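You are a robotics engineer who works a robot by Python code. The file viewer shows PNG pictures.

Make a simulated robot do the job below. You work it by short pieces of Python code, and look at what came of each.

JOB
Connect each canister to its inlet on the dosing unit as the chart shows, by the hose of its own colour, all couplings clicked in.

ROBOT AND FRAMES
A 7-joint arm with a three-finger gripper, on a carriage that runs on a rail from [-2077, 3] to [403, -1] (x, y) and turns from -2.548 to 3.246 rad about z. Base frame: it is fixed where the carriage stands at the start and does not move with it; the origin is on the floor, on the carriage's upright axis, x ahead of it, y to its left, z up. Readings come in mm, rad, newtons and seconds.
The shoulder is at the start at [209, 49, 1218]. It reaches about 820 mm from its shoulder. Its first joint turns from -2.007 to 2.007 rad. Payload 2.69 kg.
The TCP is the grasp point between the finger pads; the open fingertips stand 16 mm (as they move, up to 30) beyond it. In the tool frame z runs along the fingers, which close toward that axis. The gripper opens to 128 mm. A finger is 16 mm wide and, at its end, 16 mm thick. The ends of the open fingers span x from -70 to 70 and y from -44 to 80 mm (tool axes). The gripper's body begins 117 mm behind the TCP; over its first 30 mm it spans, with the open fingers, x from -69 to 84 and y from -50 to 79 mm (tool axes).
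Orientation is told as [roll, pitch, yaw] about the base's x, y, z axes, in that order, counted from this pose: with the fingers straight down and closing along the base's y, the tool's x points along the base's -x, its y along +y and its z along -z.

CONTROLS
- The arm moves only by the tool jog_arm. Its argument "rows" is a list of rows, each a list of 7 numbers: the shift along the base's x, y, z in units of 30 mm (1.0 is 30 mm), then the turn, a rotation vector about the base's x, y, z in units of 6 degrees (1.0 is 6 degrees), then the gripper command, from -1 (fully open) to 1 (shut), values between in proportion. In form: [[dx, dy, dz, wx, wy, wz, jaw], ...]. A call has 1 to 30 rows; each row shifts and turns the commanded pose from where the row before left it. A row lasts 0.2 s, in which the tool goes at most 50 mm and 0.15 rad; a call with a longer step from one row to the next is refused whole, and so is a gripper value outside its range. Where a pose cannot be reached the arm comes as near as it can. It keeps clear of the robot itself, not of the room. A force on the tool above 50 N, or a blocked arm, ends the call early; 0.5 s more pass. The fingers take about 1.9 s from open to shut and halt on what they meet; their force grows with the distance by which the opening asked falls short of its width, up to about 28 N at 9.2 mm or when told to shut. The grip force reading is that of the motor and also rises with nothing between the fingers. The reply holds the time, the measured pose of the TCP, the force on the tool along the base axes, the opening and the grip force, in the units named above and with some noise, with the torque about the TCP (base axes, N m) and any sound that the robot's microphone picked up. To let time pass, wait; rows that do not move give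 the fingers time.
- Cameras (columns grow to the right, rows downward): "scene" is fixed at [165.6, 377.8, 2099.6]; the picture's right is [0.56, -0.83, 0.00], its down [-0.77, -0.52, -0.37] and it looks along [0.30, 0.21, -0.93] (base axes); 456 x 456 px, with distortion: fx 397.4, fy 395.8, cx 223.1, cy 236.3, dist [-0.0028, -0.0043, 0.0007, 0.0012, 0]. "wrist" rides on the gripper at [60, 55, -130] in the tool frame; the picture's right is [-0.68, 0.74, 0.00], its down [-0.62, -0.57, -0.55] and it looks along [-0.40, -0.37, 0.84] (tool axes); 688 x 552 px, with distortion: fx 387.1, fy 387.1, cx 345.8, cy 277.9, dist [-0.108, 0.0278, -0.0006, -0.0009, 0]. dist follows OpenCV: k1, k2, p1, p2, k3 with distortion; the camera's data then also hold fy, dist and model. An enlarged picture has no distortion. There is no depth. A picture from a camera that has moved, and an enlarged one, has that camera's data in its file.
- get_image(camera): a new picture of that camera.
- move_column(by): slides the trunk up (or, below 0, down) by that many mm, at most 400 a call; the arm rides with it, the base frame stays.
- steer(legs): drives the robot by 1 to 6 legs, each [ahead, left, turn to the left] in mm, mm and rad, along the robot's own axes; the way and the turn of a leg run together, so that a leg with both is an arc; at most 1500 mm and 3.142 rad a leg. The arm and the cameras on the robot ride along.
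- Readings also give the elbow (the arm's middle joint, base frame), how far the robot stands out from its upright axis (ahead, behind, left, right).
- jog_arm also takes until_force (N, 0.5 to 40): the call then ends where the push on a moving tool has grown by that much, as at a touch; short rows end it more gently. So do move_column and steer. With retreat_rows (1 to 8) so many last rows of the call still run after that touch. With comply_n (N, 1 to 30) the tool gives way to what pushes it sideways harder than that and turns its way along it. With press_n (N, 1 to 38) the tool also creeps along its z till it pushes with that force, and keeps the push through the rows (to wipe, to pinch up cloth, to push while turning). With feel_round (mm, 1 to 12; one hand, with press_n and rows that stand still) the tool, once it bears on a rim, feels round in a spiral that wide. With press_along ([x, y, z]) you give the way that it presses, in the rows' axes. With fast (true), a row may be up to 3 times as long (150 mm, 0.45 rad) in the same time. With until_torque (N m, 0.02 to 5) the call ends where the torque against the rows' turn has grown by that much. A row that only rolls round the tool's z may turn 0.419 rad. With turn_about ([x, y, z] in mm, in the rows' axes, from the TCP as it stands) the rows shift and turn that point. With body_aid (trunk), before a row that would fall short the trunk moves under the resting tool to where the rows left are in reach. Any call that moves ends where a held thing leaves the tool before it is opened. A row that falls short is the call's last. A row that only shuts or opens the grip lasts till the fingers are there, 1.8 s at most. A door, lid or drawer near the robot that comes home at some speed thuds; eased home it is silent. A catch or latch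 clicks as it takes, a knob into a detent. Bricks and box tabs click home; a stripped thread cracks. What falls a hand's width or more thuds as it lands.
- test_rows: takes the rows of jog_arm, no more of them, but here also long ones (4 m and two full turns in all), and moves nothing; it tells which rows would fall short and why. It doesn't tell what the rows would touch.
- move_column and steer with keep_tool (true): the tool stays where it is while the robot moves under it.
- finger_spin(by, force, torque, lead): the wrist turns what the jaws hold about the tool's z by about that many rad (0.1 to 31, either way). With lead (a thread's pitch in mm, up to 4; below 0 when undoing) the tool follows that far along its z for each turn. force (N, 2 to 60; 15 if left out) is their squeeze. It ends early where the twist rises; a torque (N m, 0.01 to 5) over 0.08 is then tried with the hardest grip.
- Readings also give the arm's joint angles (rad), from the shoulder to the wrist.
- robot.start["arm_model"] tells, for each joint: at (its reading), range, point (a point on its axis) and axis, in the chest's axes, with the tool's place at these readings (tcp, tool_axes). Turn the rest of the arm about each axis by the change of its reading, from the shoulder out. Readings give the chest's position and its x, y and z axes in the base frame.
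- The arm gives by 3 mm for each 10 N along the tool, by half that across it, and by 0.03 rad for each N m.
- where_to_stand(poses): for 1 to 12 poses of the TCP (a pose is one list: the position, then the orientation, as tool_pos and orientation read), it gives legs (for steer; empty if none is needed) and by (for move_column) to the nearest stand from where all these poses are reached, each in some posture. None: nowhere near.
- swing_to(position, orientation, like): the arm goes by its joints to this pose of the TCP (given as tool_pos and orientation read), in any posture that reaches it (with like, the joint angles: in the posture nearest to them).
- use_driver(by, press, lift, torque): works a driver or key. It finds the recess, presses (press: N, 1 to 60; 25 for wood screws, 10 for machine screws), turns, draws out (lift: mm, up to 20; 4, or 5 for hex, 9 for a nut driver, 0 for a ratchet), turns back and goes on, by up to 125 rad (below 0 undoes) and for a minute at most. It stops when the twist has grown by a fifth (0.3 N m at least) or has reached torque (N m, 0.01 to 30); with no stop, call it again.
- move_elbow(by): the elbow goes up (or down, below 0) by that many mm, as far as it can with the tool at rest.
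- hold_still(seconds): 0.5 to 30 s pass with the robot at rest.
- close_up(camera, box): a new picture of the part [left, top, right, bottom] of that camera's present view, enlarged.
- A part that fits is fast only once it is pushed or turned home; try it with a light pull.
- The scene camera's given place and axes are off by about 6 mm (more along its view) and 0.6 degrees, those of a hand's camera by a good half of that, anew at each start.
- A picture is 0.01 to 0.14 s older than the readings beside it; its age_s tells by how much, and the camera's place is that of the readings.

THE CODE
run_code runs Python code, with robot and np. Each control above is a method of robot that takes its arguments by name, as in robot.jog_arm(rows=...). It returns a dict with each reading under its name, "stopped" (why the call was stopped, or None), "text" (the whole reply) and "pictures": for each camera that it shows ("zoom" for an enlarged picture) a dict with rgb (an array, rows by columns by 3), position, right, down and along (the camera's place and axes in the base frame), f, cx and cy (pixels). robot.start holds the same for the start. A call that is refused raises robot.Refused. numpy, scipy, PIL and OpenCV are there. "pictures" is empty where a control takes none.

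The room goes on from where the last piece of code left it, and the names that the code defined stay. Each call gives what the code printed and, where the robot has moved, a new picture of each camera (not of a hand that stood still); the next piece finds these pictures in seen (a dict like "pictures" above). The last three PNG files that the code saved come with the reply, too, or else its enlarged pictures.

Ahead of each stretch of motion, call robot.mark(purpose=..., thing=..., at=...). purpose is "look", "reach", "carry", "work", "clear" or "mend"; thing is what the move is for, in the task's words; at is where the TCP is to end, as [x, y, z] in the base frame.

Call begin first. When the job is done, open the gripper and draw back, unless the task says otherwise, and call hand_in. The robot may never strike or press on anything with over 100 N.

Request:
begin()

```text
The code runs in /workdir/runs/start0.
time_s: 0.0
tool_pos: [426.2, 167.1, 1381.1]
orientation: [0.001, -0.001, -0.001]
force: [-0.5, -0.4, 0.3]
torque: [-0.02, -0.02, -0.04]
gripper_width: 128.0
finger_force: 0.1
joint angles: [-0.319, -0.176, 0.075, 1.007, -1.285, 2.85, -0.791]
elbow: [257.4, 78.3, 1521.1]
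trunk travel left (down, up): [-855.0, 135.0]
robot x, y, heading: [3.8, 1.2, 0.003]
stands out: [613.0, 2288.0, 271.0, 218.0]
chest position: [-0.3, -0.1, 1238.3]
chest axes: [[1.0, 0.0, 0.0], [0.0, 1.0, 0.0], [0.0, 0.0, 1.0]]
at 0 s; pictures: scene, wrist
```

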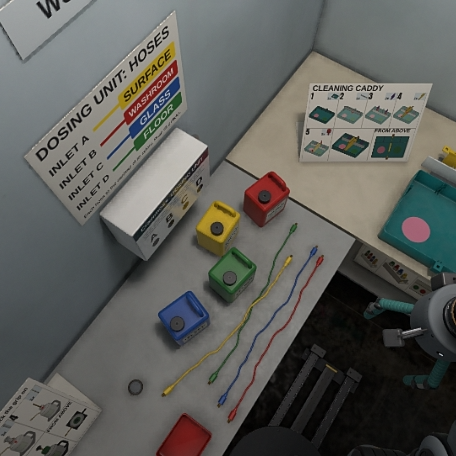

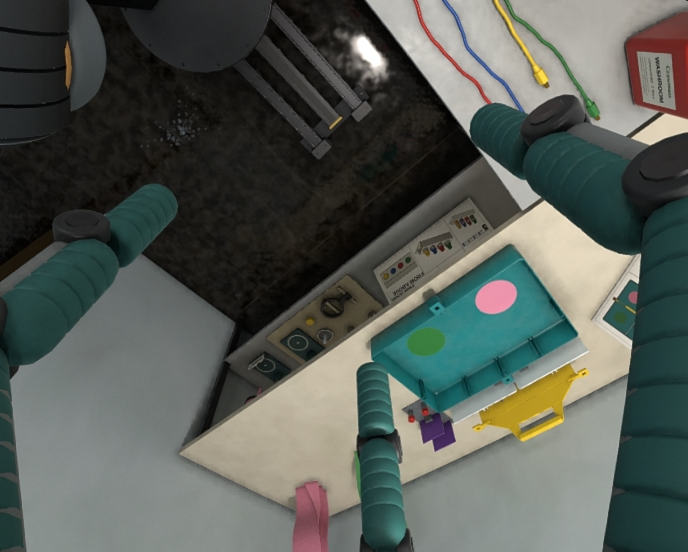

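```python
import json
print(robot.start.keys())
print(json.dumps(robot.start['arm_model'],default=str)[:3000])
for k,v in robot.start['pictures'].items():
    print(k,{a:(b if a!='rgb' else b.shape) for a,b in v.items()})
from PIL import Image
def save(p,name):
    Image.fromarray(np.asarray(p['rgb']).astype(np.uint8)).save(name)
Z={}
for n,b in dict(chart=[15,5,215,235],unit=[95,120,225,270],cans=[150,160,310,350]).items():
    r=robot.close_up(camera='scene',box=b)
    Z[n]=r['pictures']['zoom']
    print({a:(b if a!='rgb' else b.shape) for a,b in Z[n].items()})
    save(Z[n],n+'.png')
```

```text
dict_keys(['stopped', 'text', 'time_s', 'tool_pos', 'orientation', 'force', 'torque', 'gripper_width', 'finger_force', 'joint angles', 'elbow', 'trunk travel left (down, up)', 'robot x, y, heading', 'stands out', 'chest position', 'chest axes', 'pictures', 'arm_model'])
{"at": [-0.3187, -0.17575, 0.07592, 1.00636, -1.28526, 2.85065, -0.79081], "range": [[-1.95477, 1.95477], [-2.35619, 2.35619], [-0.31416, 2.70526], [0.03491, 2.56563], [-2.86234, 2.86234], [-2.86234, 2.86234], [-3.00197, 3.00197]], "point": [[60.0, 0.0, -100.0], [209.1, 49.2, -20.0], [209.1, 49.2, 0.0], [259.1, 76.1, 283.7], [302.5, 99.6, 349.7], [425.7, 166.0, 424.1], [425.8, 166.1, 354.1]], "axis": [[0.0, 0.0, -1.0], [0.0, 0.0, -1.0], [-0.4746, 0.8802, 0.0], [-0.4746, 0.8802, 0.0], [0.7772, 0.4191, 0.4694], [0.6163, 0.6094, -0.4989], [0.0009, 0.0012, -1.0]], "slides": [false, false, false, false, false, false, false], "tcp": [426.0, 166.3, 144.1], "tool_axes": [[-1.0, 0.0003, -0.0009], [0.0003, 1.0, 0.0012], [0.0009, 0.0012, -1.0]]}
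scene {'position': array([ 165.6,  377.8, 2099.6]), 'right': array([ 0.563 , -0.8265,  0.    ]), 'down': array([-0.7686, -0.5235, -0.3677]), 'along': array([ 0.3039,  0.207 , -0.93  ]), 'f': 397.4, 'cx': 223.1, 'cy': 236.3, 'fy': 395.8, 'dist': array([-0.0028, -0.0043,  0.0007,  0.0012,  0.    ]), 'model': 'radial', 'age_s': 0.022, 'rgb': (456, 456, 3)}
wrist {'position': array([ 367.1,  221.5, 1512. ]), 'right': array([0.6767, 0.7362, 0.0039]), 'down': array([ 0.6143, -0.5675,  0.5481]), 'along': array([ 0.4058, -0.3686, -0.8363]), 'f': 387.1, 'cx': 345.8, 'cy': 277.9, 'fy': 387.1, 'dist': array([-0.108 ,  0.0278, -0.0006, -0.0009,  0.    ]), 'model': 'radial', 'age_s': 0.032, 'rgb': (552, 688, 3)}
{'position': array([ 165.6,  377.8, 2099.6]), 'right': array([ 0.563 , -0.8265,  0.    ]), 'down': array([-0.7686, -0.5235, -0.3677]), 'along': array([ 0.3039,  0.207 , -0.93  ]), 'f': 779.6, 'cx': 441.4, 'cy': 458.4, 'age_s': 0.022, 'rgb': (456, 456, 3)}
{'position': array([ 165.6,  377.8, 2099.6]), 'right': array([ 0.563 , -0.8265,  0.    ]), 'down': array([-0.7686, -0.5235, -0.3677]), 'along': array([ 0.3039,  0.207 , -0.93  ]), 'f': 1201.6, 'cx': 419.2, 'cy': 353.7, 'age_s': 0.022, 'rgb': (456, 456, 3)}
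{'position': array([ 165.6,  377.8, 2099.6]), 'right': array([ 0.563 , -0.8265,  0.    ]), 'down': array([-0.7686, -0.5235, -0.3677]), 'along': array([ 0.3039,  0.207 , -0.93  ]), 'f': 949.4, 'cx': 211.5, 'cy': 183.2, 'age_s': 0.022, 'rgb': (456, 456, 3)}
at 0 s; pictures: chart.png, unit.png, cans.png
```

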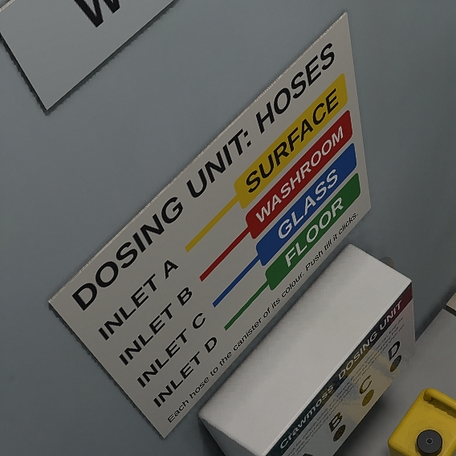

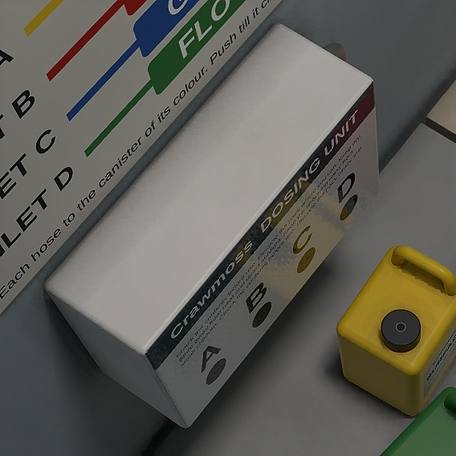

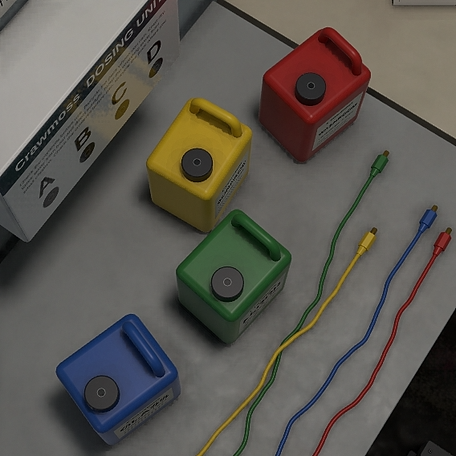

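```python
def zoom(cam,b,name=None):
    r=robot.close_up(camera=cam,box=[int(x) for x in b])
    p=r['pictures']['zoom']
    if name: Z[name]=p; save(p,name+'.png')
    return p
zoom('scene',[265,210,341,286],'endsR');zoom('scene',[155,355,245,445],'endsL');zoom('scene',[135,170,215,250],'inl')
```

```text
at 0 s; pictures: endsR.png, endsL.png, inl.png
```

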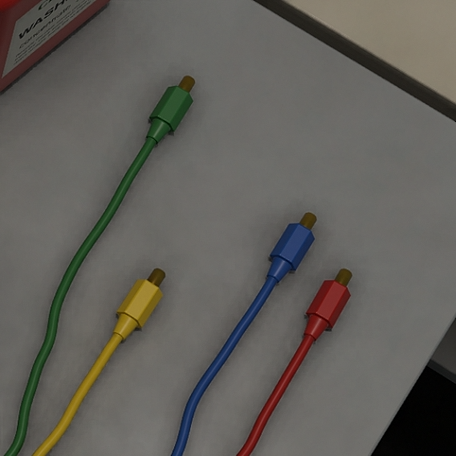

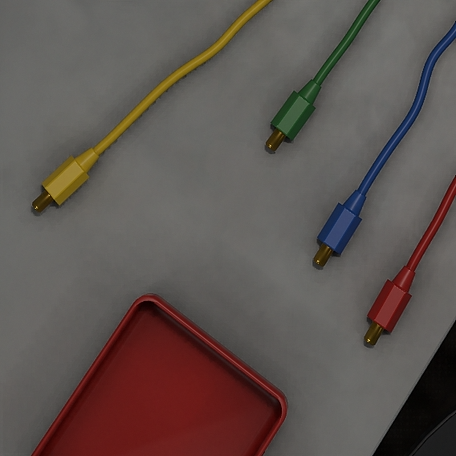

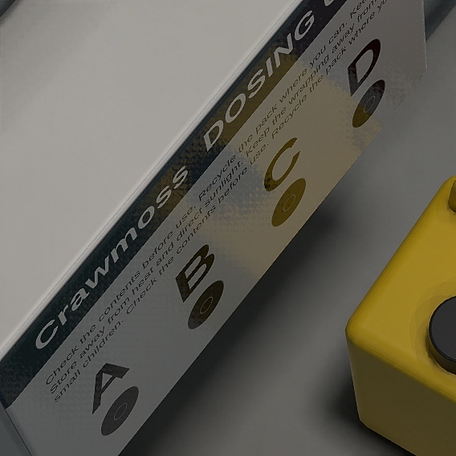

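```python
zoom('wrist',[510,30,630,130],'wplug');zoom('wrist',[600,10,688,120],'wred');zoom('scene',[0,300,240,456],'left')
```

```text
at 0 s; pictures: wplug.png, wred.png, left.png
```

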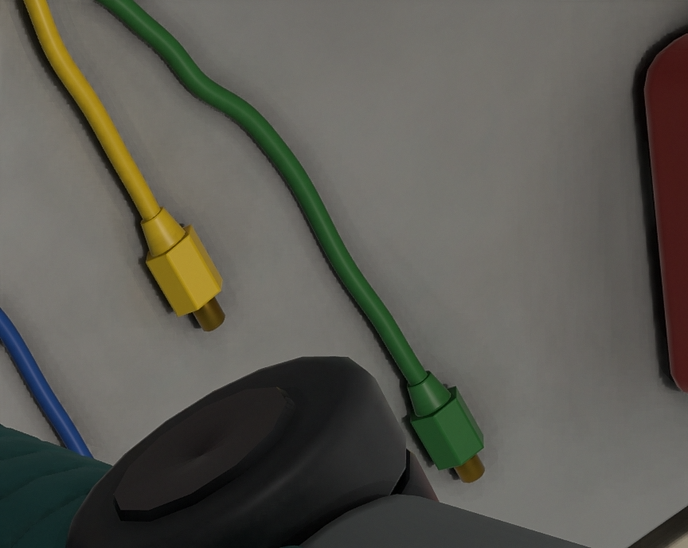

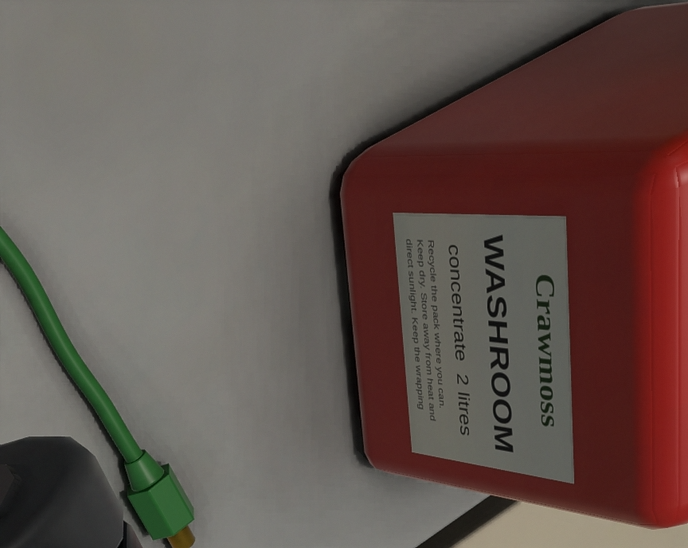

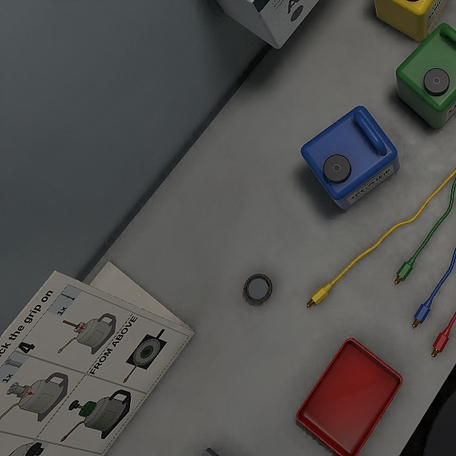

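```python
import cv2
np.set_printoptions(precision=1,suppress=True,linewidth=160)
from scipy.spatial.transform import Rotation as Rot
def ray(p,u,v):
    fy=p.get('fy',p['f'])
    if 'dist' in p and p['dist'] is not None:
        K=np.array([[p['f'],0,p['cx']],[0,fy,p['cy']],[0,0,1.]])
        x,y=cv2.undistortPointsIter(np.array([[[u,v]]],float),K,np.array(p['dist'],float),None,None,(3,50,1e-9))[0,0]
    else:
        x,y=(u-p['cx'])/p['f'],(v-p['cy'])/fy
    d=np.array(p['right'])*x+np.array(p['down'])*y+np.array(p['along'])
    return np.array(p['position'],float),d/np.linalg.norm(d)
def proj(p,X):
    X=np.array(X,float)-p['position']
    x,y,z=X@p['right'],X@p['down'],X@p['along']
    x/=z;y/=z
    if 'dist' in p:
        k1,k2,p1,p2,k3=p['dist'];r2=x*x+y*y;k=1+k1*r2+k2*r2*r2+k3*r2**3
        x,y=x*k+2*p1*x*y+p2*(r2+2*x*x),y*k+p1*(r2+2*y*y)+2*p2*x*y
    return np.array([p['cx']+p['f']*x,p['cy']+p.get('fy',p['f'])*y])
def tri(*obs):
    A=np.zeros((3,3));b=np.zeros(3);rs=[]
    for p,u,v in obs:
        o,d=ray(p,u,v);M=np.eye(3)-np.outer(d,d);A+=M;b+=M@o;rs.append((o,M))
    X=np.linalg.solve(A,b)
    return X,np.array([np.linalg.norm(M@(X-o)) for o,M in rs])
def onp(p,u,v,ax,val):
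    o,d=ray(p,u,v);return o+d*(val-o[ax])/d[ax]
def onz(p,u,v,z): return onp(p,u,v,2,z)
print(tri((Z['endsR'],159,272),(Z['wplug'],213,325)))
print(tri((Z['endsR'],189,79),(Z['wplug'],473,476)))
print(tri((Z['endsR'],119,338),(Z['wplug'],153,216)))
print(tri((Z['endsR'],153,139),(Z['wplug'],419,380)))
```

```text
(array([662.3, 432.7, 798.4]), array([2.6, 2.6]))
(array([776.4, 480.8, 797.7]), array([3.7, 3.7]))
(array([613.4, 430.7, 805.6]), array([1.9, 1.9]))
(array([729.4, 478.2, 801. ]), array([3.8, 3.8]))
at 0 s; pictures: none, as the robot has not moved
```

```python
S=robot.start['pictures']['scene']
zp=800
for n,(p,a,b,c,d) in dict(gR=('endsR',(189,78),(180,93),(162,121),(153,139)),yR=('endsR',(160,271),(151,286),(131,317),(119,338)),bR=('endsR',(310,215),(302,230),(284,260),(274,278)),rR=('endsR',(346,271),(338,287),(319,318),(310,336)),
   yL=('endsL',(36,209),(51,194),(80,167),(96,151)),gL=('endsL',(270,148),(283,130),(304,98),(316,80)),bL=('endsL',(319,264),(329,243),(349,211),(359,191)),rL=('endsL',(370,342),(381,321),(400,288),(410,268))).items():
    P=[onz(Z[p],*q,zp) for q in (a,b,c,d)]
    print(n,[x[:2] for x in P],[round(np.linalg.norm(P[i+1]-P[i]),1) for i in range(3)])
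print('table edge',onz(S,354,235,790),onz(S,228,450,790),onz(S,226,161,790),onz(S,50,370,790))
for n,b in dict(cR=[240,165,300,225],cY=[190,195,250,255],cG=[203,245,263,305]).items(): zoom('scene',b,n)
```

```text
gR [array([779.8, 479.9]), array([768.4, 479.4]), array([746.8, 479.1]), array([733.9, 477.6])] [np.float64(11.4), np.float64(21.6), np.float64(13.0)]
yR [array([665.4, 432.2]), array([654.6, 431.8]), array([632. , 431.7]), array([617.3, 430.9])] [np.float64(10.8), np.float64(22.6), np.float64(14.7)]
bR [array([744.3, 377.5]), array([733.5, 376.8]), array([711.5, 376.4]), array([698.7, 375.7])] [np.float64(10.8), np.float64(22.0), np.float64(12.8)]
rR [array([725.8, 343.4]), array([714.7, 342.5]), array([692.1, 342.4]), array([679.8, 341.4])] [np.float64(11.2), np.float64(22.5), np.float64(12.4)]
yL [array([ 52.9, 525.8]), array([ 64.6, 523.5]), array([ 86.6, 518.2]), array([ 99.4, 515.6])] [np.float64(12.0), np.float64(22.6), np.float64(13.0)]
gL [array([160.3, 429.2]), array([173.2, 428.6]), array([195.5, 428.5]), array([208.3, 428.3])] [np.float64(12.9), np.float64(22.4), np.float64(12.8)]
bL [array([123.7, 367.9]), array([136.6, 369.5]), array([158. , 369.6]), array([170.6, 370.9])] [np.float64(13.0), np.float64(21.4), np.float64(12.7)]
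rL [array([105.9, 319.2]), array([118.8, 320.1]), array([140. , 320.7]), array([152.4, 321.8])] [np.float64(13.0), np.float64(21.2), np.float64(12.5)]
table edge [859.  288.6 790. ] [ 44.5 278.5 790. ] [857.4 835.6 790. ] [-85.2 863.4 790. ]
at 0 s; pictures: cR.png, cY.png, cG.png
```

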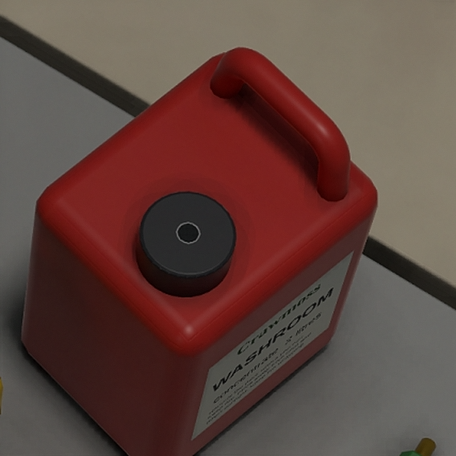

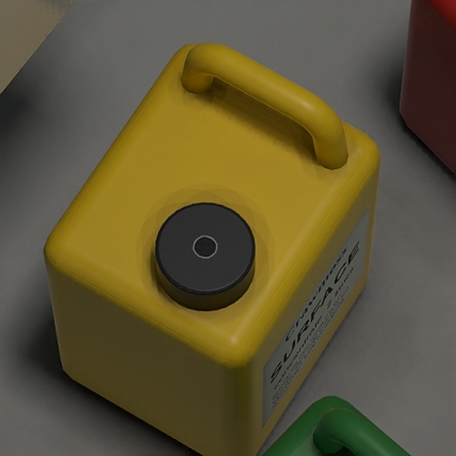

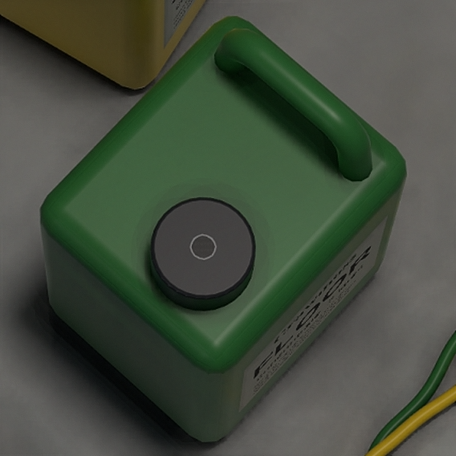

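```python
zoom('scene',[346,280,456,400],'grip');zoom('scene',[152,285,216,349],'cB');zoom('wrist',[300,340,460,552],'wf')
def vert(p,bot,top,z0=790):
    B=onz(p,*bot,z0);o,d=ray(p,*top)
    t=((B-o)[:2]@d[:2])/(d[:2]@d[:2]);return B,o+t*d
print('G',vert(Z['cG'],(50,312),(42,208)),vert(Z['cG'],(212,442),(212,372)))
print('Y',vert(Z['cY'],(63,368),(45,252)))
print('R',vert(Z['cR'],(22,350),(38,203)))
print('red corners',tri((Z['cR'],190,345),(Z['wred'],678,152)),tri((Z['cR'],209,370),(Z['wred'],566,216)),tri((Z['cR'],192,440),(Z['wred'],393,213)),tri((Z['cR'],352,252),(Z['wred'],574,483)))
for yw in (840,870,900):
    a=onp(Z['unit'],46,285,1,yw);b=onp(Z['unit'],275,24,1,yw);c=onz(Z['unit'],148,357,a[2]);d=onz(Z['unit'],377,88,b[2]);e=onp(Z['unit'],187,428,1,c[1])
    print(yw,a,b,c,d,e,[onp(Z['inl'],*q,1,c[1]) for q in [(120,411),(206,305),(289,202),(369,103)]])
```

```text
G (array([417.8, 605.2, 790. ]), array([419.2, 603.7, 953. ])) (array([410., 513., 790.]), array([408.8, 515.1, 921.4]))
Y (array([521.8, 726.5, 790. ]), array([522.2, 726.1, 929.2]))
R (array([715.6, 666. , 790. ]), array([715.6, 665.9, 939.6]))
red corners (array([686.9, 575.1, 944.6]), array([5.5, 5.5])) (array([700.5, 568.1, 906.5]), array([3.8, 3.8])) (array([700.9, 568.1, 828.3]), array([4.1, 4.1])) (array([785.4, 546.8, 906.1]), array([3.9, 3.9]))
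840 [ 327.6  840.  1248.5] [ 625.1  840.  1247.7] [ 325.3  736.2 1248.5] [ 621.4  730.9 1247.7] [ 323.8  736.2 1078.2] [array([ 374.3,  736.2, 1110.6]), array([ 440.9,  736.2, 1108.6]), array([ 507.9,  736.2, 1107.3]), array([ 575.1,  736.2, 1105.7])]
870 [ 338.1  870.  1193.3] [ 655.   870.  1192.4] [ 335.7  759.5 1193.3] [ 651.   753.8 1192.4] [ 334.1  759.5 1011.9] [array([ 387.8,  759.5, 1046.4]), array([ 458.7,  759.5, 1044.3]), array([ 530.1,  759.5, 1042.9]), array([ 601.7,  759.5, 1041.2])]
900 [ 348.6  900.  1138. ] [ 684.8  900.  1137.1] [ 346.1  782.8 1138. ] [ 680.6  776.8 1137.1] [344.4 782.8 945.6] [array([401.4, 782.8, 982.2]), array([476.6, 782.8, 980. ]), array([552.3, 782.8, 978.5]), array([628.2, 782.8, 976.7])]
at 0 s; pictures: grip.png, cB.png, wf.png
```

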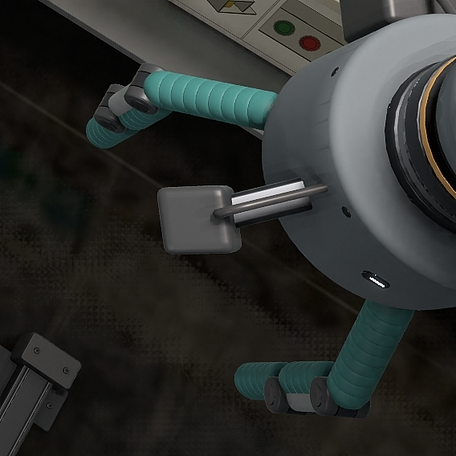

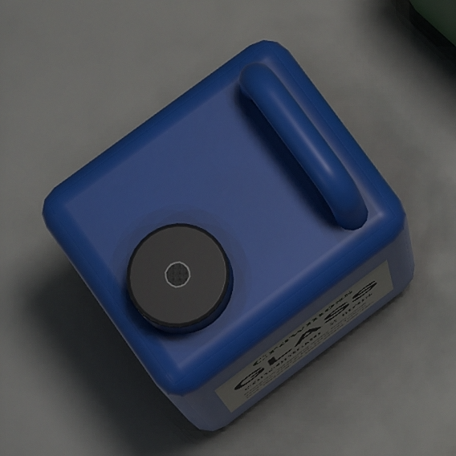

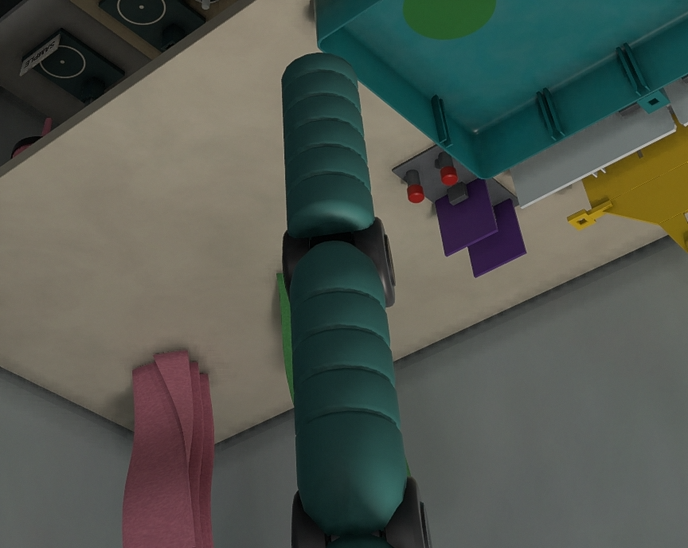

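```python
zt=936
can={}
can['B']=[onz(Z['cB'],*q,zt) for q in [(165,404),(412,218),(268,34),(35,205)]]
can['G']=[onz(Z['cG'],*q,zt) for q in [(215,382),(414,168),(236,10),(34,208)]]
can['Y']=[onz(Z['cY'],*q,zt) for q in [(238,374),(386,145),(186,36),(40,255)]]
can['R']=[onz(Z['cR'],*q,zt) for q in [(190,362),(384,193),(228,48),(30,200)]]
cap={k:onz(Z['c'+k],*q,956) for k,q in dict(B=(177,274),G=(203,246),Y=(204,247),R=(188,233)).items()}
for k in can: print(k,[c[:2] for c in can[k]],cap[k])
def ortho(p,z,x0=-50,x1=900,y0=230,y1=950,s=1.0):
    xs=np.arange(x0,x1,1/s);ys=np.arange(y1,y0,-1/s)
    X,Y=np.meshgrid(xs,ys);P=np.stack([X,Y,np.full_like(X,z)],-1)-p['position']
    x,y,w=P@p['right'],P@p['down'],P@p['along'];x=x/w;y=y/w
    if 'dist' in p:
        k1,k2,p1,p2,k3=p['dist'];r2=x*x+y*y;k=1+k1*r2+k2*r2*r2
        x,y=x*k+2*p1*x*y+p2*(r2+2*x*x),y*k+p1*(r2+2*y*y)+2*p2*x*y
    return cv2.remap(np.asarray(p['rgb']).astype(np.uint8),(p['cx']+p['f']*x).astype(np.float32),(p['cy']+p.get('fy',p['f'])*y).astype(np.float32),cv2.INTER_CUBIC)
im=ortho(S,795).copy()
for k in can:
    cv2.polylines(im,[np.array([[c[0]+50,950-c[1]] for c in can[k]],np.int32)],True,(255,255,255),1)
    cv2.circle(im,(int(cap[k][0]+50),int(950-cap[k][1])),20,(255,255,255),1)
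for x in range(0,900,100): cv2.putText(im,str(x),(x+50,715),0,0.4,(255,255,0));cv2.line(im,(x+50,700),(x+50,720),(255,255,0))
for y in range(300,950,100): cv2.putText(im,str(y),(0,950-y),0,0.4,(255,255,0));cv2.line(im,(0,950-y),(30,950-y),(255,255,0))
Image.fromarray(im).save('map.png')
zoom('scene',[170,110,270,210],'wallR');zoom('scene',[40,230,160,350],'wallL')
```

```text
B [array([201. , 567.3]), array([317.7, 528. ]), array([346.8, 622.3]), array([234.7, 659.3])] [243.7 590.4 956. ]
G [array([403.1, 510.2]), array([521.2, 492.6]), array([537.2, 589.6]), array([421.2, 609.7])] [441.4 542.  956. ]
Y [array([520.6, 626.4]), array([641.9, 633. ]), array([636.5, 732.8]), array([517.8, 725. ])] [552.8 665.3 956. ]
R [array([689.9, 571.6]), array([806.5, 544.7]), array([830.1, 639.4]), array([716.6, 670.5])] [731.8 601.1 956. ]
at 0 s; pictures: map.png, wallR.png, wallL.png
```

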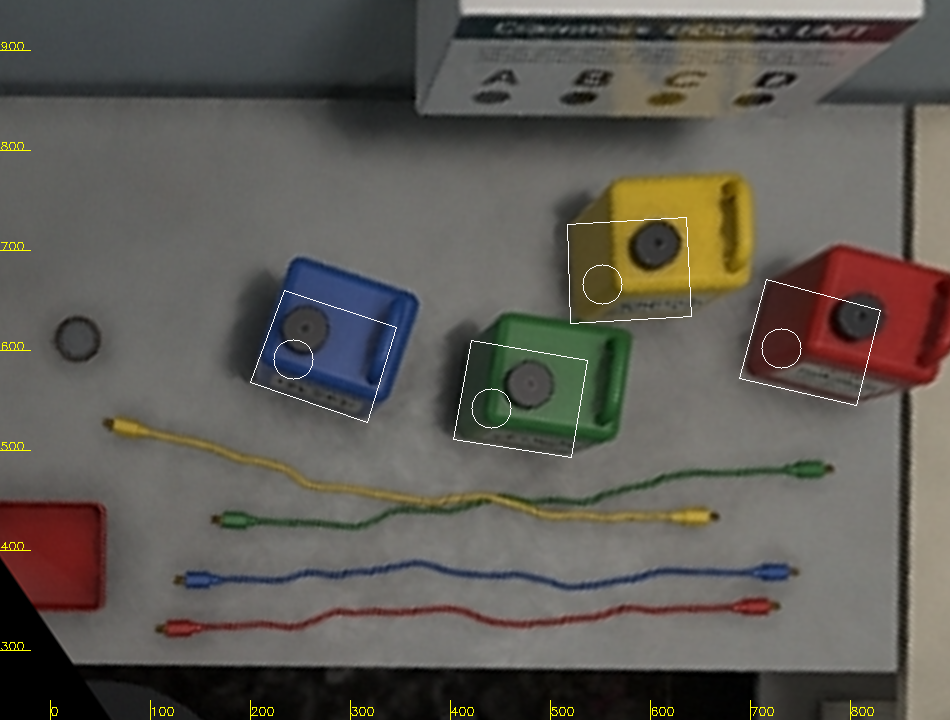

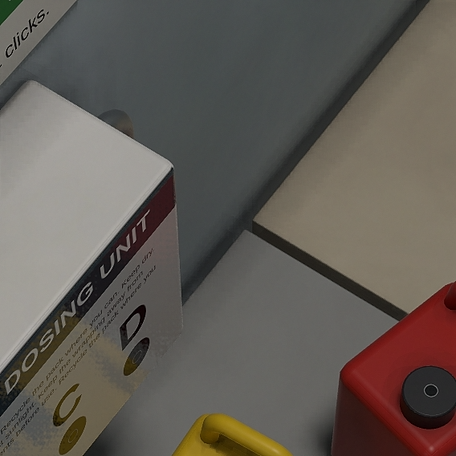

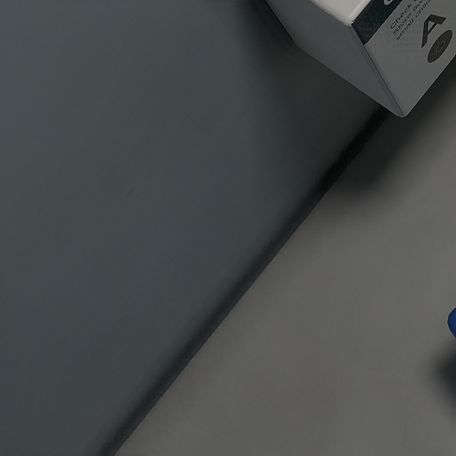

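```python
from scipy.optimize import least_squares
AM=robot.start['arm_model'];Q0=np.array(AM['at']);QR=np.array(AM['range']);PT=np.array(AM['point']);AX=np.array(AM['axis']);AX/=np.linalg.norm(AX,axis=1)[:,None]
T0=np.array(AM['tcp']);RT0=Rot.from_matrix(np.array(AM['tool_axes']).T).as_matrix()
R0=np.diag([-1.,1,-1])
def o2R(o): return Rot.from_euler('xyz',o).as_matrix()@R0
def R2o(R): return Rot.from_matrix(R@R0).as_euler('xyz')
def rv(v): return Rot.from_rotvec(v).as_matrix()
def fk(q,chest=(0,0,1238.3),hd=0):
    R=rv([0,0,hd]);t=np.array(chest,float);pts=[]
    for i in range(7):
        pts.append(R@PT[i]+t)
        Ri=cv2.Rodrigues(AX[i]*(q[i]-Q0[i]))[0];t=t+R@(PT[i]-Ri@PT[i]);R=R@Ri
    return R@T0+t,R@RT0,np.array(pts)
def ik(p,R,q0,chest=(0,0,1238.3),hd=0,w=0.5):
    q0=np.clip(q0,QR[:,0]+1e-3,QR[:,1]-1e-3)
    def f(q):
        a,B,_=fk(q,chest,hd);return np.r_[a-p,300*cv2.Rodrigues(B@R.T)[0].ravel(),w*(q-q0)]
    s=least_squares(f,q0,bounds=(QR[:,0],QR[:,1]),max_nfev=60)
    return s.x,np.linalg.norm(s.fun[:6])
def unit(v): v=np.array(v,float);return v/np.linalg.norm(v)
def graspR(a,u,th,top=90):
    a=unit(a);u=np.array(u,float);u=unit(u-a*(u@a));th=np.radians(th)
    z=np.sin(th)*a-np.cos(th)*u;t=np.cos(th)*a+np.sin(th)*u;s=np.cross(t,z)
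    return np.stack([s,t,z],1)@rv([0,0,np.radians(90-top)])
def tdir(top): return np.array([np.cos(np.radians(top)),np.sin(np.radians(top)),0])
print(fk(robot.start['joint angles'])[0])
TH=52
def pose(P,a,u,top): 
    R=graspR(a,u,TH,top);return np.array(P,float)-R@(np.array([0,0,20])-7*tdir(top)),R
PL={'yL':pose([93,517,798],[-.975,.22,0],[0,0,1],90),'capY':pose([553,665,985],[0,0,-1],[-1,0,0],90),'yR':pose([625,431,798],[1,0,0],[0,0,1],330),'A':pose([385,725,1060],[0,1,0],[0,0,1],330),
 'gL':pose([203,428,798],[-1,0,0],[0,0,1],90),'capG':pose([441,542,985],[0,0,-1],[-1,0,0],90),'gR':pose([740,479,798],[1,0,0],[0,0,1],330),'D':pose([595,725,1060],[0,1,0],[0,0,1],330),
 'rL':pose([147,321,798],[-1,0,0],[0,0,1],90),'capR':pose([732,601,985],[0,0,-1],[-1,0,0],90),'rR':pose([685,342,798],[1,0,0],[0,0,1],330),'capB':pose([244,590,985],[0,0,-1],[-1,0,0],90)}
for k,(p,R) in PL.items(): print(k,p,np.round(R2o(R),2).tolist(),p-280*R[:,2])
print(robot.where_to_stand(poses=[list(p)+list(R2o(R)) for p,R in PL.values()]))
```

```text
[ 425.8  166.3 1382.5]
yL [104.2 514.5 815.8] [0.91, 0.0, 1.35] [319.4 465.9 988.2]
capY [535.2 665.  996.5] [-0.66, 0.0, 1.57] [ 362.8  665.  1217.1]
yR [613.5 431.  815.8] [-0.57, 0.75, 2.39] [392.9 431.  988.2]
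A [ 385.   713.5 1077.8] [-0.57, 0.75, -2.32] [ 385.   492.9 1250.2]
gL [214.5 428.  815.8] [0.91, 0.0, 1.57] [435.1 428.  988.2]
capG [423.2 542.  996.5] [-0.66, 0.0, 1.57] [ 250.8  542.  1217.1]
gR [728.5 479.  815.8] [-0.57, 0.75, 2.39] [507.9 479.  988.2]
D [ 595.   713.5 1077.8] [-0.57, 0.75, -2.32] [ 595.   492.9 1250.2]
rL [158.5 321.  815.8] [0.91, 0.0, 1.57] [379.1 321.  988.2]
capR [714.2 601.  996.5] [-0.66, 0.0, 1.57] [ 541.8  601.  1217.1]
rR [673.5 342.  815.8] [-0.57, 0.75, 2.39] [452.9 342.  988.2]
capB [226.2 590.  996.5] [-0.66, 0.0, 1.57] [  53.8  590.  1217.1]
{'stopped': None, 'text': 'legs: [[226.6, -0.4, 0.0], [0.0, 0.0, 1.047]]\nby: 0.0', 'legs': [[226.6, -0.4, 0.0], [0.0, 0.0, 1.047]], 'by': 0.0, 'pictures': {}}
at 0 s; pictures: scene, wrist
```

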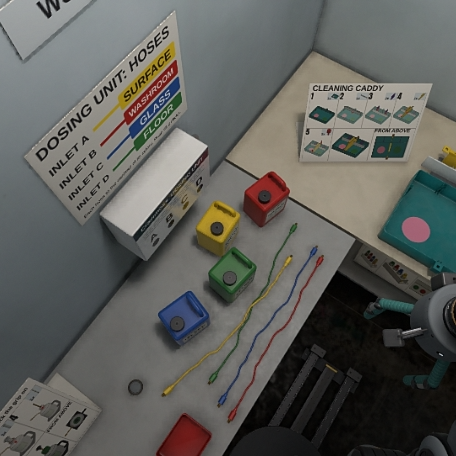

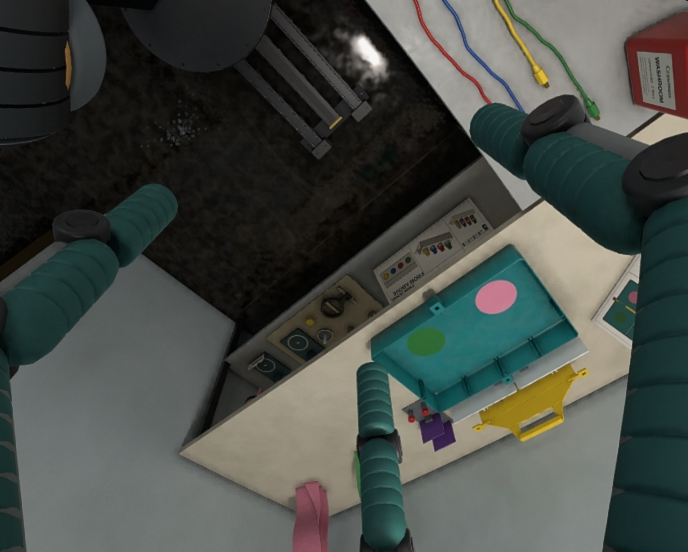

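```python
def slerpR(Ra,Rb,s): return rv(Rot.from_matrix(Rb@Ra.T).as_rotvec()*s)@Ra
def ikf(p,R,q,chest,hd,it=25):
    q=q.copy();mid=QR.mean(1);half=(QR[:,1]-QR[:,0])/2
    for k in range(it):
        Rr=rv([0,0,hd]);t=np.array(chest,float);ax=[];pt=[]
        for i in range(7):
            pt.append(Rr@PT[i]+t);ax.append(Rr@AX[i])
            Ri=cv2.Rodrigues(AX[i]*(q[i]-Q0[i]))[0];t=t+Rr@(PT[i]-Ri@PT[i]);Rr=Rr@Ri
        a=Rr@T0+t;B=Rr@RT0;ax=np.array(ax);pt=np.array(pt)
        e=np.r_[p-a,300*cv2.Rodrigues(R@B.T)[0].ravel()]
        if np.linalg.norm(e)<0.5 and k>1: break
        J=np.r_[np.cross(ax,a-pt).T,300*ax.T]
        Ji=J.T@np.linalg.inv(J@J.T+100*np.eye(6))
        g=-0.05*((q-mid)/half)**5
        dq=Ji@e+(np.eye(7)-Ji@J)@g
        q=np.clip(q+dq*min(1,0.3/max(abs(dq).max(),1e-9)),QR[:,0],QR[:,1])
    return q,np.linalg.norm(e)
def follow(seq,q,chest,hd,n=8):
    p,R,_=fk(q,chest,hd);out=[]
    for k in seq:
        p1,R1=PL[k];w=0
        for s in np.linspace(0,1,n+1)[1:]:
            q,e=ikf(p+(p1-p)*s+np.array([0,0,120*np.sin(np.pi*s)]),slerpR(R,R1,s),q,chest,hd);w=max(w,e)
        out.append((k,q.copy(),e,w));p,R=p1,R1
    return out
import time
t=time.time()
seq=['yL','capY','yR','A','gL','capG','gR','D','rL','capR','rR','A','rL','capB']
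for xc in (150,250,350):
  for hd in (0.5,1.05,1.57):
    for cz in (1238,1120):
        o=follow(seq,Q0.copy(),(xc,0,cz),hd,6)
        print(xc,hd,cz,[int(x[2]) for x in o],int(max(x[3] for x in o)),round(min(np.minimum(x[1]-QR[:,0],QR[:,1]-x[1]).min() for x in o),2))
print(time.time()-t)
```

```text
150 0.5 1238 [0, 0, 0, 0, 0, 267, 358, 0, 0, 173, 357, 725, 220, 619] 727 0.0
150 0.5 1120 [0, 0, 0, 0, 0, 205, 297, 0, 0, 131, 499, 659, 295, 221] 659 0.0
150 1.05 1238 [0, 0, 0, 0, 0, 278, 352, 0, 0, 170, 337, 0, 0, 299] 352 0.0
150 1.05 1120 [0, 0, 0, 0, 0, 224, 287, 0, 0, 127, 298, 0, 0, 280] 298 0.0
150 1.57 1238 [0, 0, 0, 0, 0, 277, 348, 0, 0, 170, 322, 0, 0, 290] 480 0.0
150 1.57 1120 [0, 0, 0, 0, 0, 220, 279, 0, 0, 130, 260, 0, 0, 265] 468 0.0
250 0.5 1238 [0, 0, 0, 0, 0, 0, 0, 0, 0, 173, 632, 905, 318, 669] 905 0.0
250 0.5 1120 [0, 0, 0, 0, 0, 219, 294, 475, 381, 131, 585, 827, 380, 667] 827 0.0
250 1.05 1238 [0, 0, 0, 0, 0, 0, 0, 0, 0, 178, 371, 317, 124, 471] 471 0.0
250 1.05 1120 [0, 0, 0, 0, 0, 255, 308, 0, 0, 128, 337, 300, 0, 308] 361 0.0
250 1.57 1238 [0, 0, 0, 0, 0, 0, 0, 0, 0, 173, 471, 0, 0, 318] 471 0.0
250 1.57 1120 [0, 0, 0, 0, 0, 245, 300, 0, 0, 126, 445, 0, 0, 306] 445 0.0
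350 0.5 1238 [0, 0, 0, 0, 0, 0, 0, 0, 0, 214, 658, 1053, 429, 733] 1053 0.0
350 0.5 1120 [0, 0, 0, 0, 0, 0, 0, 0, 0, 142, 628, 954, 477, 733] 954 0.0
350 1.05 1238 [0, 0, 0, 0, 0, 0, 0, 0, 0, 221, 425, 600, 239, 526] 600 0.0
350 1.05 1120 [0, 0, 0, 0, 0, 0, 0, 0, 0, 135, 387, 540, 303, 349] 548 0.0
350 1.57 1238 [0, 0, 0, 0, 0, 0, 0, 0, 0, 207, 399, 0, 0, 351] 399 0.0
350 1.57 1120 [0, 0, 0, 0, 0, 0, 0, 0, 0, 131, 366, 0, 0, 347] 366 0.0
12.477721452713013
at 0 s; pictures: none, as the robot has not moved
```

```python
rng=np.random.default_rng(0)
def sols(p,R,chest,hd,n=14):
    out=[]
    for i in range(n):
        q=np.array([rng.uniform(-1.2,1.2),rng.uniform(-1.5,1.5),rng.uniform(.3,1.5),rng.uniform(.5,2),rng.uniform(-2.5,2.5),rng.choice([-1.5,1.5]),rng.uniform(-2.5,2.5)])
        q,e=ikf(p,R,q,chest,hd,60)
        if e<1: out.append(q)
    best={}
    for q in out:
        m=np.minimum(q-QR[:,0],QR[:,1]-q).min();k=(q[5]>0,)
        if k not in best or m>best[k][0]: best[k]=(m,q)
    return [v[1] for k,v in sorted(best.items())]
for st in [((320,0,1238),1.57)]:
  for k in PL:
    print(k,[np.round(q,1).tolist() for q in sols(*PL[k],*st,20)])
  for x in follow(seq[:10],Q0.copy(),*st): print(x[0],np.round(x[1],2).tolist(),int(x[2]),int(x[3]),fk(x[1],*st)[2][3])
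```

```text
yL [[0.6, -0.9, 1.5, 1.8, -0.6, -1.2, 1.7], [-0.6, 0.9, 1.5, 1.8, 1.3, 1.1, -2.0]]
capY [[-0.1, 0.3, 1.0, 1.3, 2.5, -1.1, -2.4], [0.3, -0.3, 1.0, 1.3, -1.1, 1.1, 0.2]]
yR [[0.6, -0.7, 1.5, 2.0, 1.7, -1.1, -1.9], [1.1, -1.3, 1.5, 1.7, -1.7, 1.0, 0.3]]
A [[-1.1, 1.6, 0.8, 1.6, -1.2, -0.5, -1.6], [-1.0, 1.5, 0.8, 1.7, 1.8, 0.5, 1.2]]
gL [[-0.7, 1.4, 1.5, 1.6, -2.0, -1.1, 1.9], [-0.6, 1.3, 1.5, 1.7, 0.6, 1.0, -1.9]]
capG [[-0.8, 0.9, 0.8, 1.8, 2.3, -0.9, -2.1], [0.9, -1.3, 0.9, 1.5, -1.0, 1.3, 0.5]]
gR [[0.3, 0.2, 1.5, 1.7, 1.3, -1.1, -2.2], [1.0, -0.8, 1.5, 1.6, -2.0, 1.1, 0.2]]
D [[1.1, -0.8, 0.8, 1.8, -0.7, -0.4, -1.9], [-0.4, 1.2, 0.9, 1.5, 1.3, 0.7, 1.4]]
rL [[1.0, -1.4, 1.6, 2.1, -0.5, -1.4, 1.4], [-0.9, 1.7, 1.5, 2.0, 0.8, 0.8, -2.1]]
capR [[0.3, 0.2, 1.0, 1.5, 2.3, -0.8, -2.5], [0.8, -0.5, 1.0, 1.4, -1.2, 1.0, 0.2]]
rR [[-0.6, 1.5, 1.5, 1.9, 0.9, -1.3, -2.1], [1.0, -1.0, 1.6, 2.1, -2.3, 1.2, 0.9]]
capB [[-0.9, 0.6, 1.0, 1.3, 2.8, -1.4, -2.0], [0.0, -0.6, 1.0, 1.3, -1.0, 1.5, 0.5]]
yL [-0.24, 0.37, 1.51, 1.93, 1.56, 1.13, -2.23] 0 0 [ 324.1  498.7 1221.7]
capY [-0.03, 0.13, 1.02, 1.35, -1.17, 1.07, 0.22] 0 0 [ 343.3  478.1 1359.5]
yR [0.16, 0.05, 1.53, 2.05, -2.41, 1.25, 0.67] 0 0 [ 407.3  496.6 1214.1]
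A [1.03, -1.22, 0.7, 1.92, -2.86, 0.47, 0.16] 0 16 [ 413.4  349.2 1434.9]
gL [0.62, -0.52, 1.51, 1.98, 1.46, 1.08, -2.31] 0 0 [ 439.8  475.1 1219.2]
capG [-0.07, -0.11, 0.74, 2.06, -1.27, 0.92, 0.85] 0 0 [ 270.5  433.6 1425.4]
gR [0.48, -0.09, 1.5, 1.74, -2.32, 1.11, 0.33] 0 0 [ 502.8  466.3 1223.8]
D [1.95, -1.7, 1.2, 0.78, -2.39, -0.39, -0.16] 0 0 [ 537.1  272.5 1310.1]
rL [-0.29, 1.05, 1.64, 2.25, -1.35, -0.71, 0.72] 0 0 [ 469.7  416.9 1183.5]
capR [-0.64, 1.28, 1.58, 0.03, -2.86, -1.44, 3.0] 173 173 [ 396.8  416.7 1200. ]
at 0 s; pictures: none, as the robot has not moved
```

```python
robot.mark(purpose="reach",thing="yellow hose, left coupling",at=[104,514,816])
r=robot.steer(legs=[[310,0,0],[0,0,1.5]])
print(r['text'])
```

```text
time_s: 5.6
tool_pos: [172.2, 436.1, 1380.9]
orientation: [-0.001, -0.002, 1.504]
force: [-0.1, -0.6, -0.2]
torque: [0.07, -0.02, -0.01]
gripper_width: 128.0
finger_force: 0.1
joint angles: [-0.319, -0.176, 0.077, 1.007, -1.288, 2.85, -0.791]
elbow: [246.2, 265.1, 1519.9]
trunk travel left (down, up): [-855.0, 135.0]
robot x, y, heading: [307.5, -1.8, 1.505]
stands out: [506.0, 287.0, 2598.0, 311.0]
chest position: [308.2, -0.7, 1238.1]
chest axes: [[0.0655, 0.9979, 0.0002], [-0.9979, 0.0655, -0.0002], [-0.0002, -0.0001, 1.0]]
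at 6 s; pictures: scene, wrist
```

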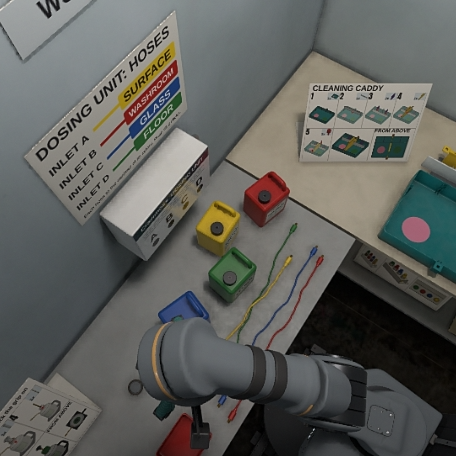

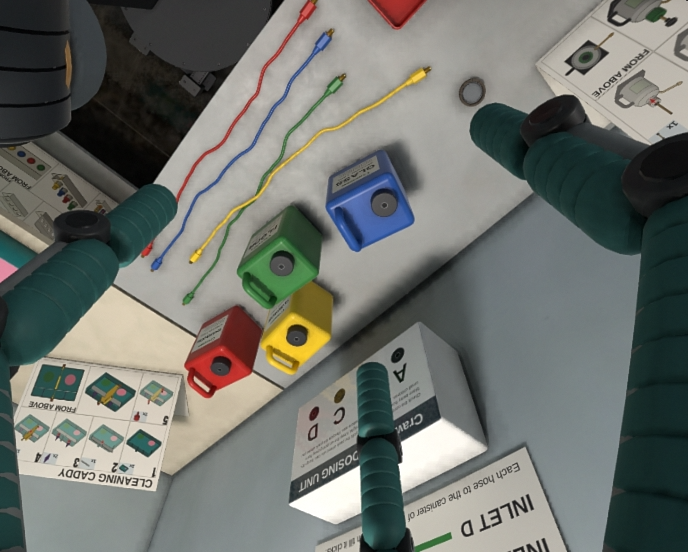

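```python
W1=seen['wrist']
zoom('wrist',[295,335,425,439],'w1_inl');zoom('wrist',[200,240,365,385],'w1_caps');zoom('wrist',[290,0,440,120],'w1_L')
```

```text
at 6 s; pictures: w1_inl.png, w1_caps.png, w1_L.png
```

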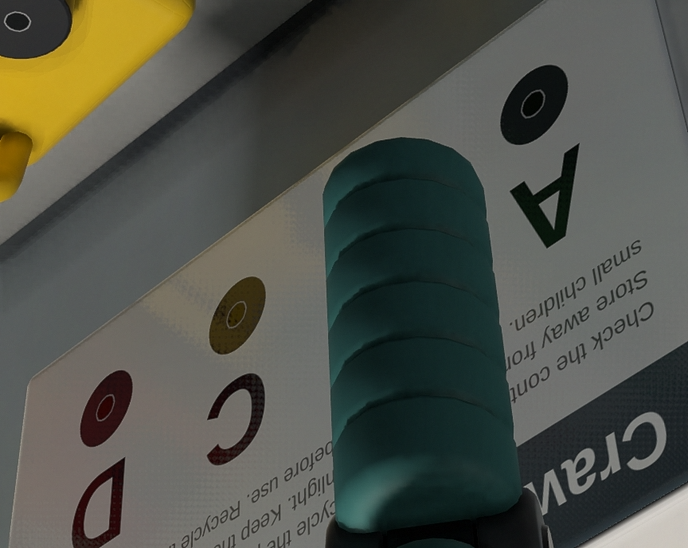

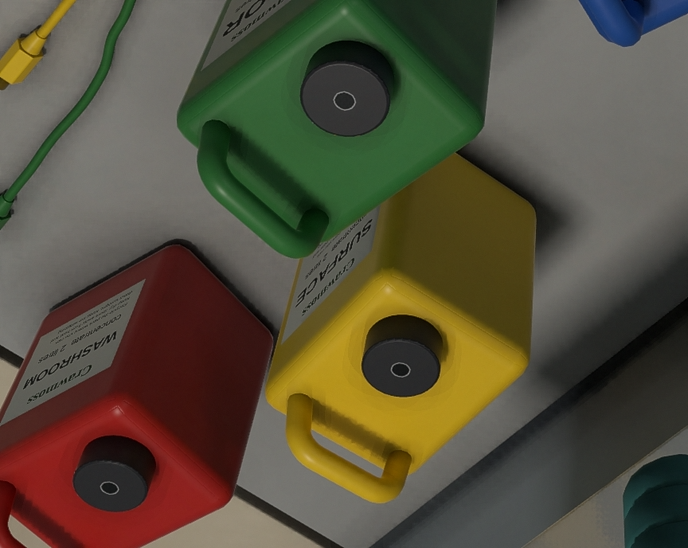

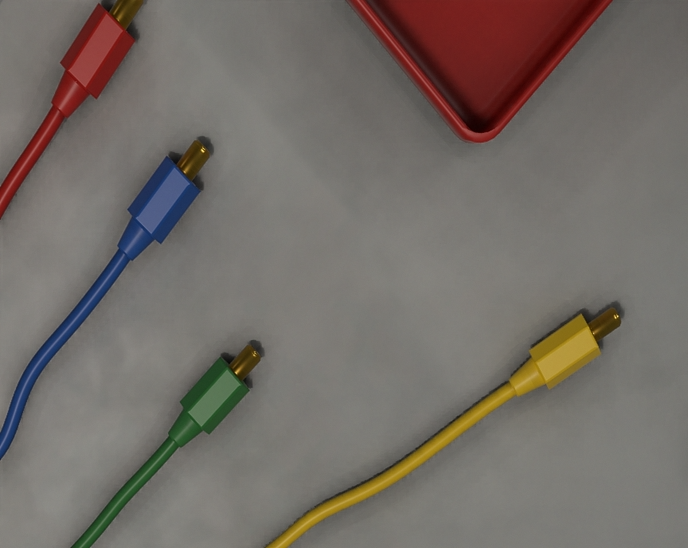

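```python
zoom('wrist',[330,160,445,252],'w1_capB');zoom('wrist',[365,35,480,127],'w1_yL');zoom('wrist',[120,225,235,317],'w1_R')
```

```text
at 6 s; pictures: w1_capB.png, w1_yL.png, w1_R.png
```

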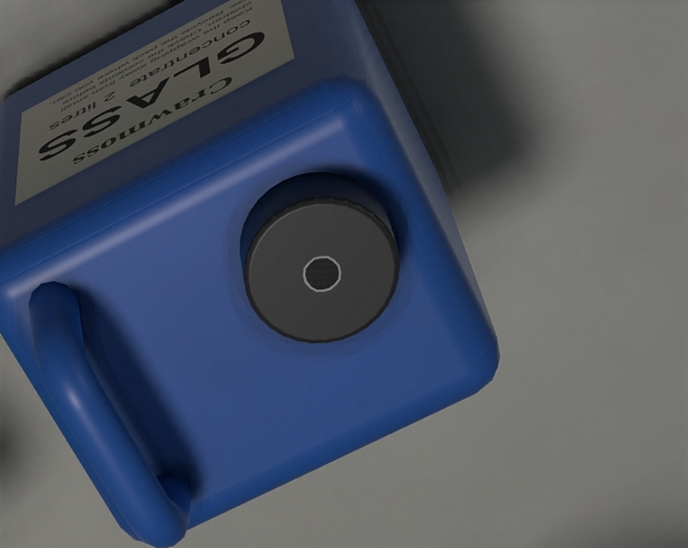

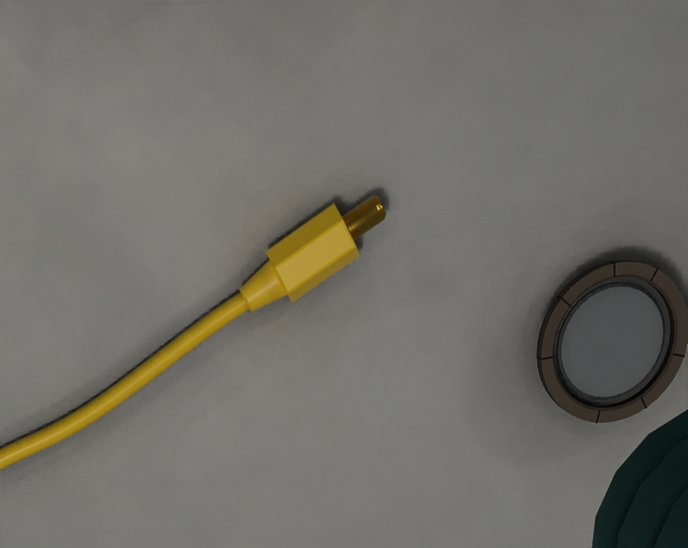

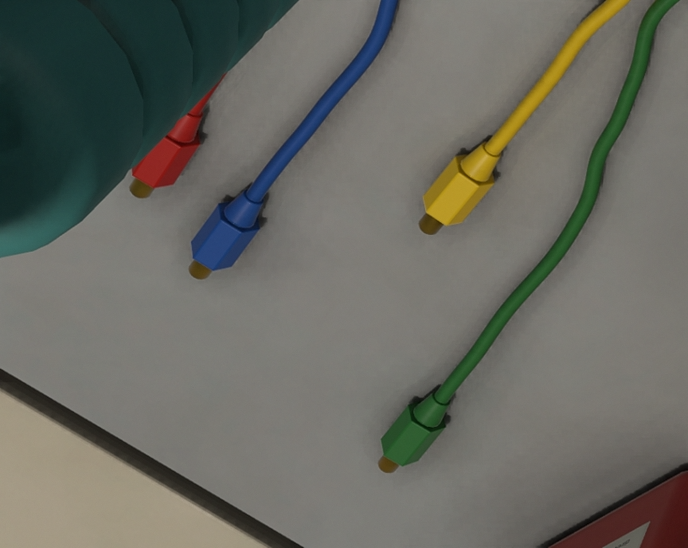

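```python
OBS=[]  # (pic, view id, name, u, v)
def ob(pic,view,**k):
    for n,(u,v) in k.items(): OBS.append((Z[pic] if isinstance(pic,str) else pic,view,n,u,v))
ob('inl','S',A=(120.5,411),B=(206,305),C=(289,202),D=(369,103))
ob('cB','S',capB=(177,274));ob('cG','S',capG=(203,246));ob('cY','S',capY=(204,247));ob('cR','S',capR=(188,233))
ob('endsR','S',gRj=(153,139),yRj=(119,338),bRj=(274,278),rRj=(310,336))
ob('endsL','S',yLj=(96,151),gLj=(316,80),bLj=(359,191),rLj=(410,268))
ob('wplug','w0',yRj=(153,216),gRj=(419,380))
ob('w1_inl','w1',A=(533,104),C=(236,314.5),D=(105.5,407))
ob('w1_caps','w1',capG=(344,100.5),capY=(400.5,369.5),capR=(109,488))
ob('w1_capB','w1',capB=(322,273.5))
ob('w1_L','w1',rLj=(60,111),bLj=(125,254),gLj=(175,439),yLj=(513,386))
ob('w1_R','w1',bRj=(254,198),yRj=(492,150),gRj=(442,398),rRj=(194,117))
CAL={'S':np.zeros(6),'W':np.zeros(6)};VW={};PTS={}
def corr(p,c,v=None):
    Rc=np.stack([p['right'],p['down'],p['along']],1);U,_,Vt=np.linalg.svd(Rc);Rc=U@Vt
    pos=p['position']+Rc@c[:3];Rc=Rc@cv2.Rodrigues(np.array(c[3:],float))[0]
    if v is not None: pos=pos+v[:3];Rc=Rc@cv2.Rodrigues(np.array(v[3:],float))[0]
    q=dict(p);q.update(position=pos,right=Rc[:,0],down=Rc[:,1],along=Rc[:,2]);return q
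def cw(p,view=None):
    p=Z[p] if isinstance(p,str) else p
    return corr(p,CAL['W'],VW.get(view))
def cs(p): return corr(Z[p] if isinstance(p,str) else p,CAL['S'])
EXTRA=[]
def BA(show=True):
    names=sorted({o[2] for o in OBS if len({x[1] for x in OBS if x[2]==o[2]})>1});views=sorted({o[1] for o in OBS}-{'S'})
    obs=[o for o in OBS if o[2] in names]
    P0=[PTS.get(n,tri(*[(o[0],o[3],o[4]) for o in obs if o[2]==n])[0]) for n in names]
    x0=np.r_[CAL['S'],CAL['W'],np.concatenate([VW.get(v,np.zeros(6)) for v in views]),np.ravel(P0)];nv=len(views)
    def un(x): return x[:6],x[6:12],dict(zip(views,x[12:12+6*nv].reshape(-1,6))),dict(zip(names,x[12+6*nv:].reshape(-1,3)))
    def f(x):
        s,w,V,P=un(x);r=[];cache={}
        for p,v,n,u,vv in obs:
            if id(p) not in cache: cache[id(p)]=corr(p,s) if v=='S' else corr(p,w,V[v])
            r+=list((proj(cache[id(p)],P[n])-[u,vv])/1.2)
        r+=list(s/np.array([4,4,8,.007,.007,.007]))+list(w/np.array([2.5,2.5,3,.005,.005,.005]))
        for v in views: r+=list(V[v]/np.array([.5,.5,.5,.0015,.0015,.0015]))
        for e in EXTRA: r+=list(np.ravel(e(P,w)))
        return np.array(r)
    sol=least_squares(f,x0,x_scale='jac',loss='soft_l1',f_scale=2,max_nfev=30)
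    s,w,V,P=un(sol.x);CAL['S']=s;CAL['W']=w;VW.update(V);PTS.update(P)
    if show:
        print('S',s[:3],np.degrees(s[3:]).round(2).tolist(),'W',w[:3],np.degrees(w[3:]).round(2).tolist())
        rr=sol.fun[:2*len(obs)].reshape(-1,2)*1.2;print('rms',np.sqrt((rr**2).mean()).round(2),[(o[1],o[2],x.round(0).tolist()) for o,x in zip(obs,rr) if abs(x).max()>3])
        for n in names: print(n,P[n],end='; ')
        print()
def flat(P,w):
    z=np.array([P[n][2] for n in ('gRj','yRj','bRj','rRj','yLj','gLj','bLj','rLj')]);c=np.array([P['cap'+k][2] for k in 'BGYR']);i=np.array([P[k] for k in 'ACD'])
    return np.r_[(z-z.mean())/1.,(c-c.mean())/.5,(i[:,2]-i[:,2].mean())/.5]
EXTRA.append(flat)
BA()
```

```text
S [4.5 0.7 2.9] [-0.06, -0.2, -0.69] W [0.9 2.7 1.7] [-0.19, -0.06, 0.16]
rms 0.6 []
A [ 382.5  751.2 1059.1]; C [ 521.3  751.6 1059.1]; D [ 590.7  751.9 1059. ]; bLj [173.5 364.9 787.3]; bRj [705.1 377.  787.1]; capB [243.8 586.3 952.2]; capG [442.  540.2 952.1]; capR [732.  602.9 952.2]; capY [552.  664.7 952.1]; gLj [209.6 423.1 787.1]; gRj [738.7 479.7 787. ]; rLj [155.4 316.5 787.2]; rRj [687.5 342.9 787.7]; yLj [ 99.6 510.1 787.2]; yRj [623.2 432.1 787.4];
at 6 s; pictures: none, as the robot has not moved
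```

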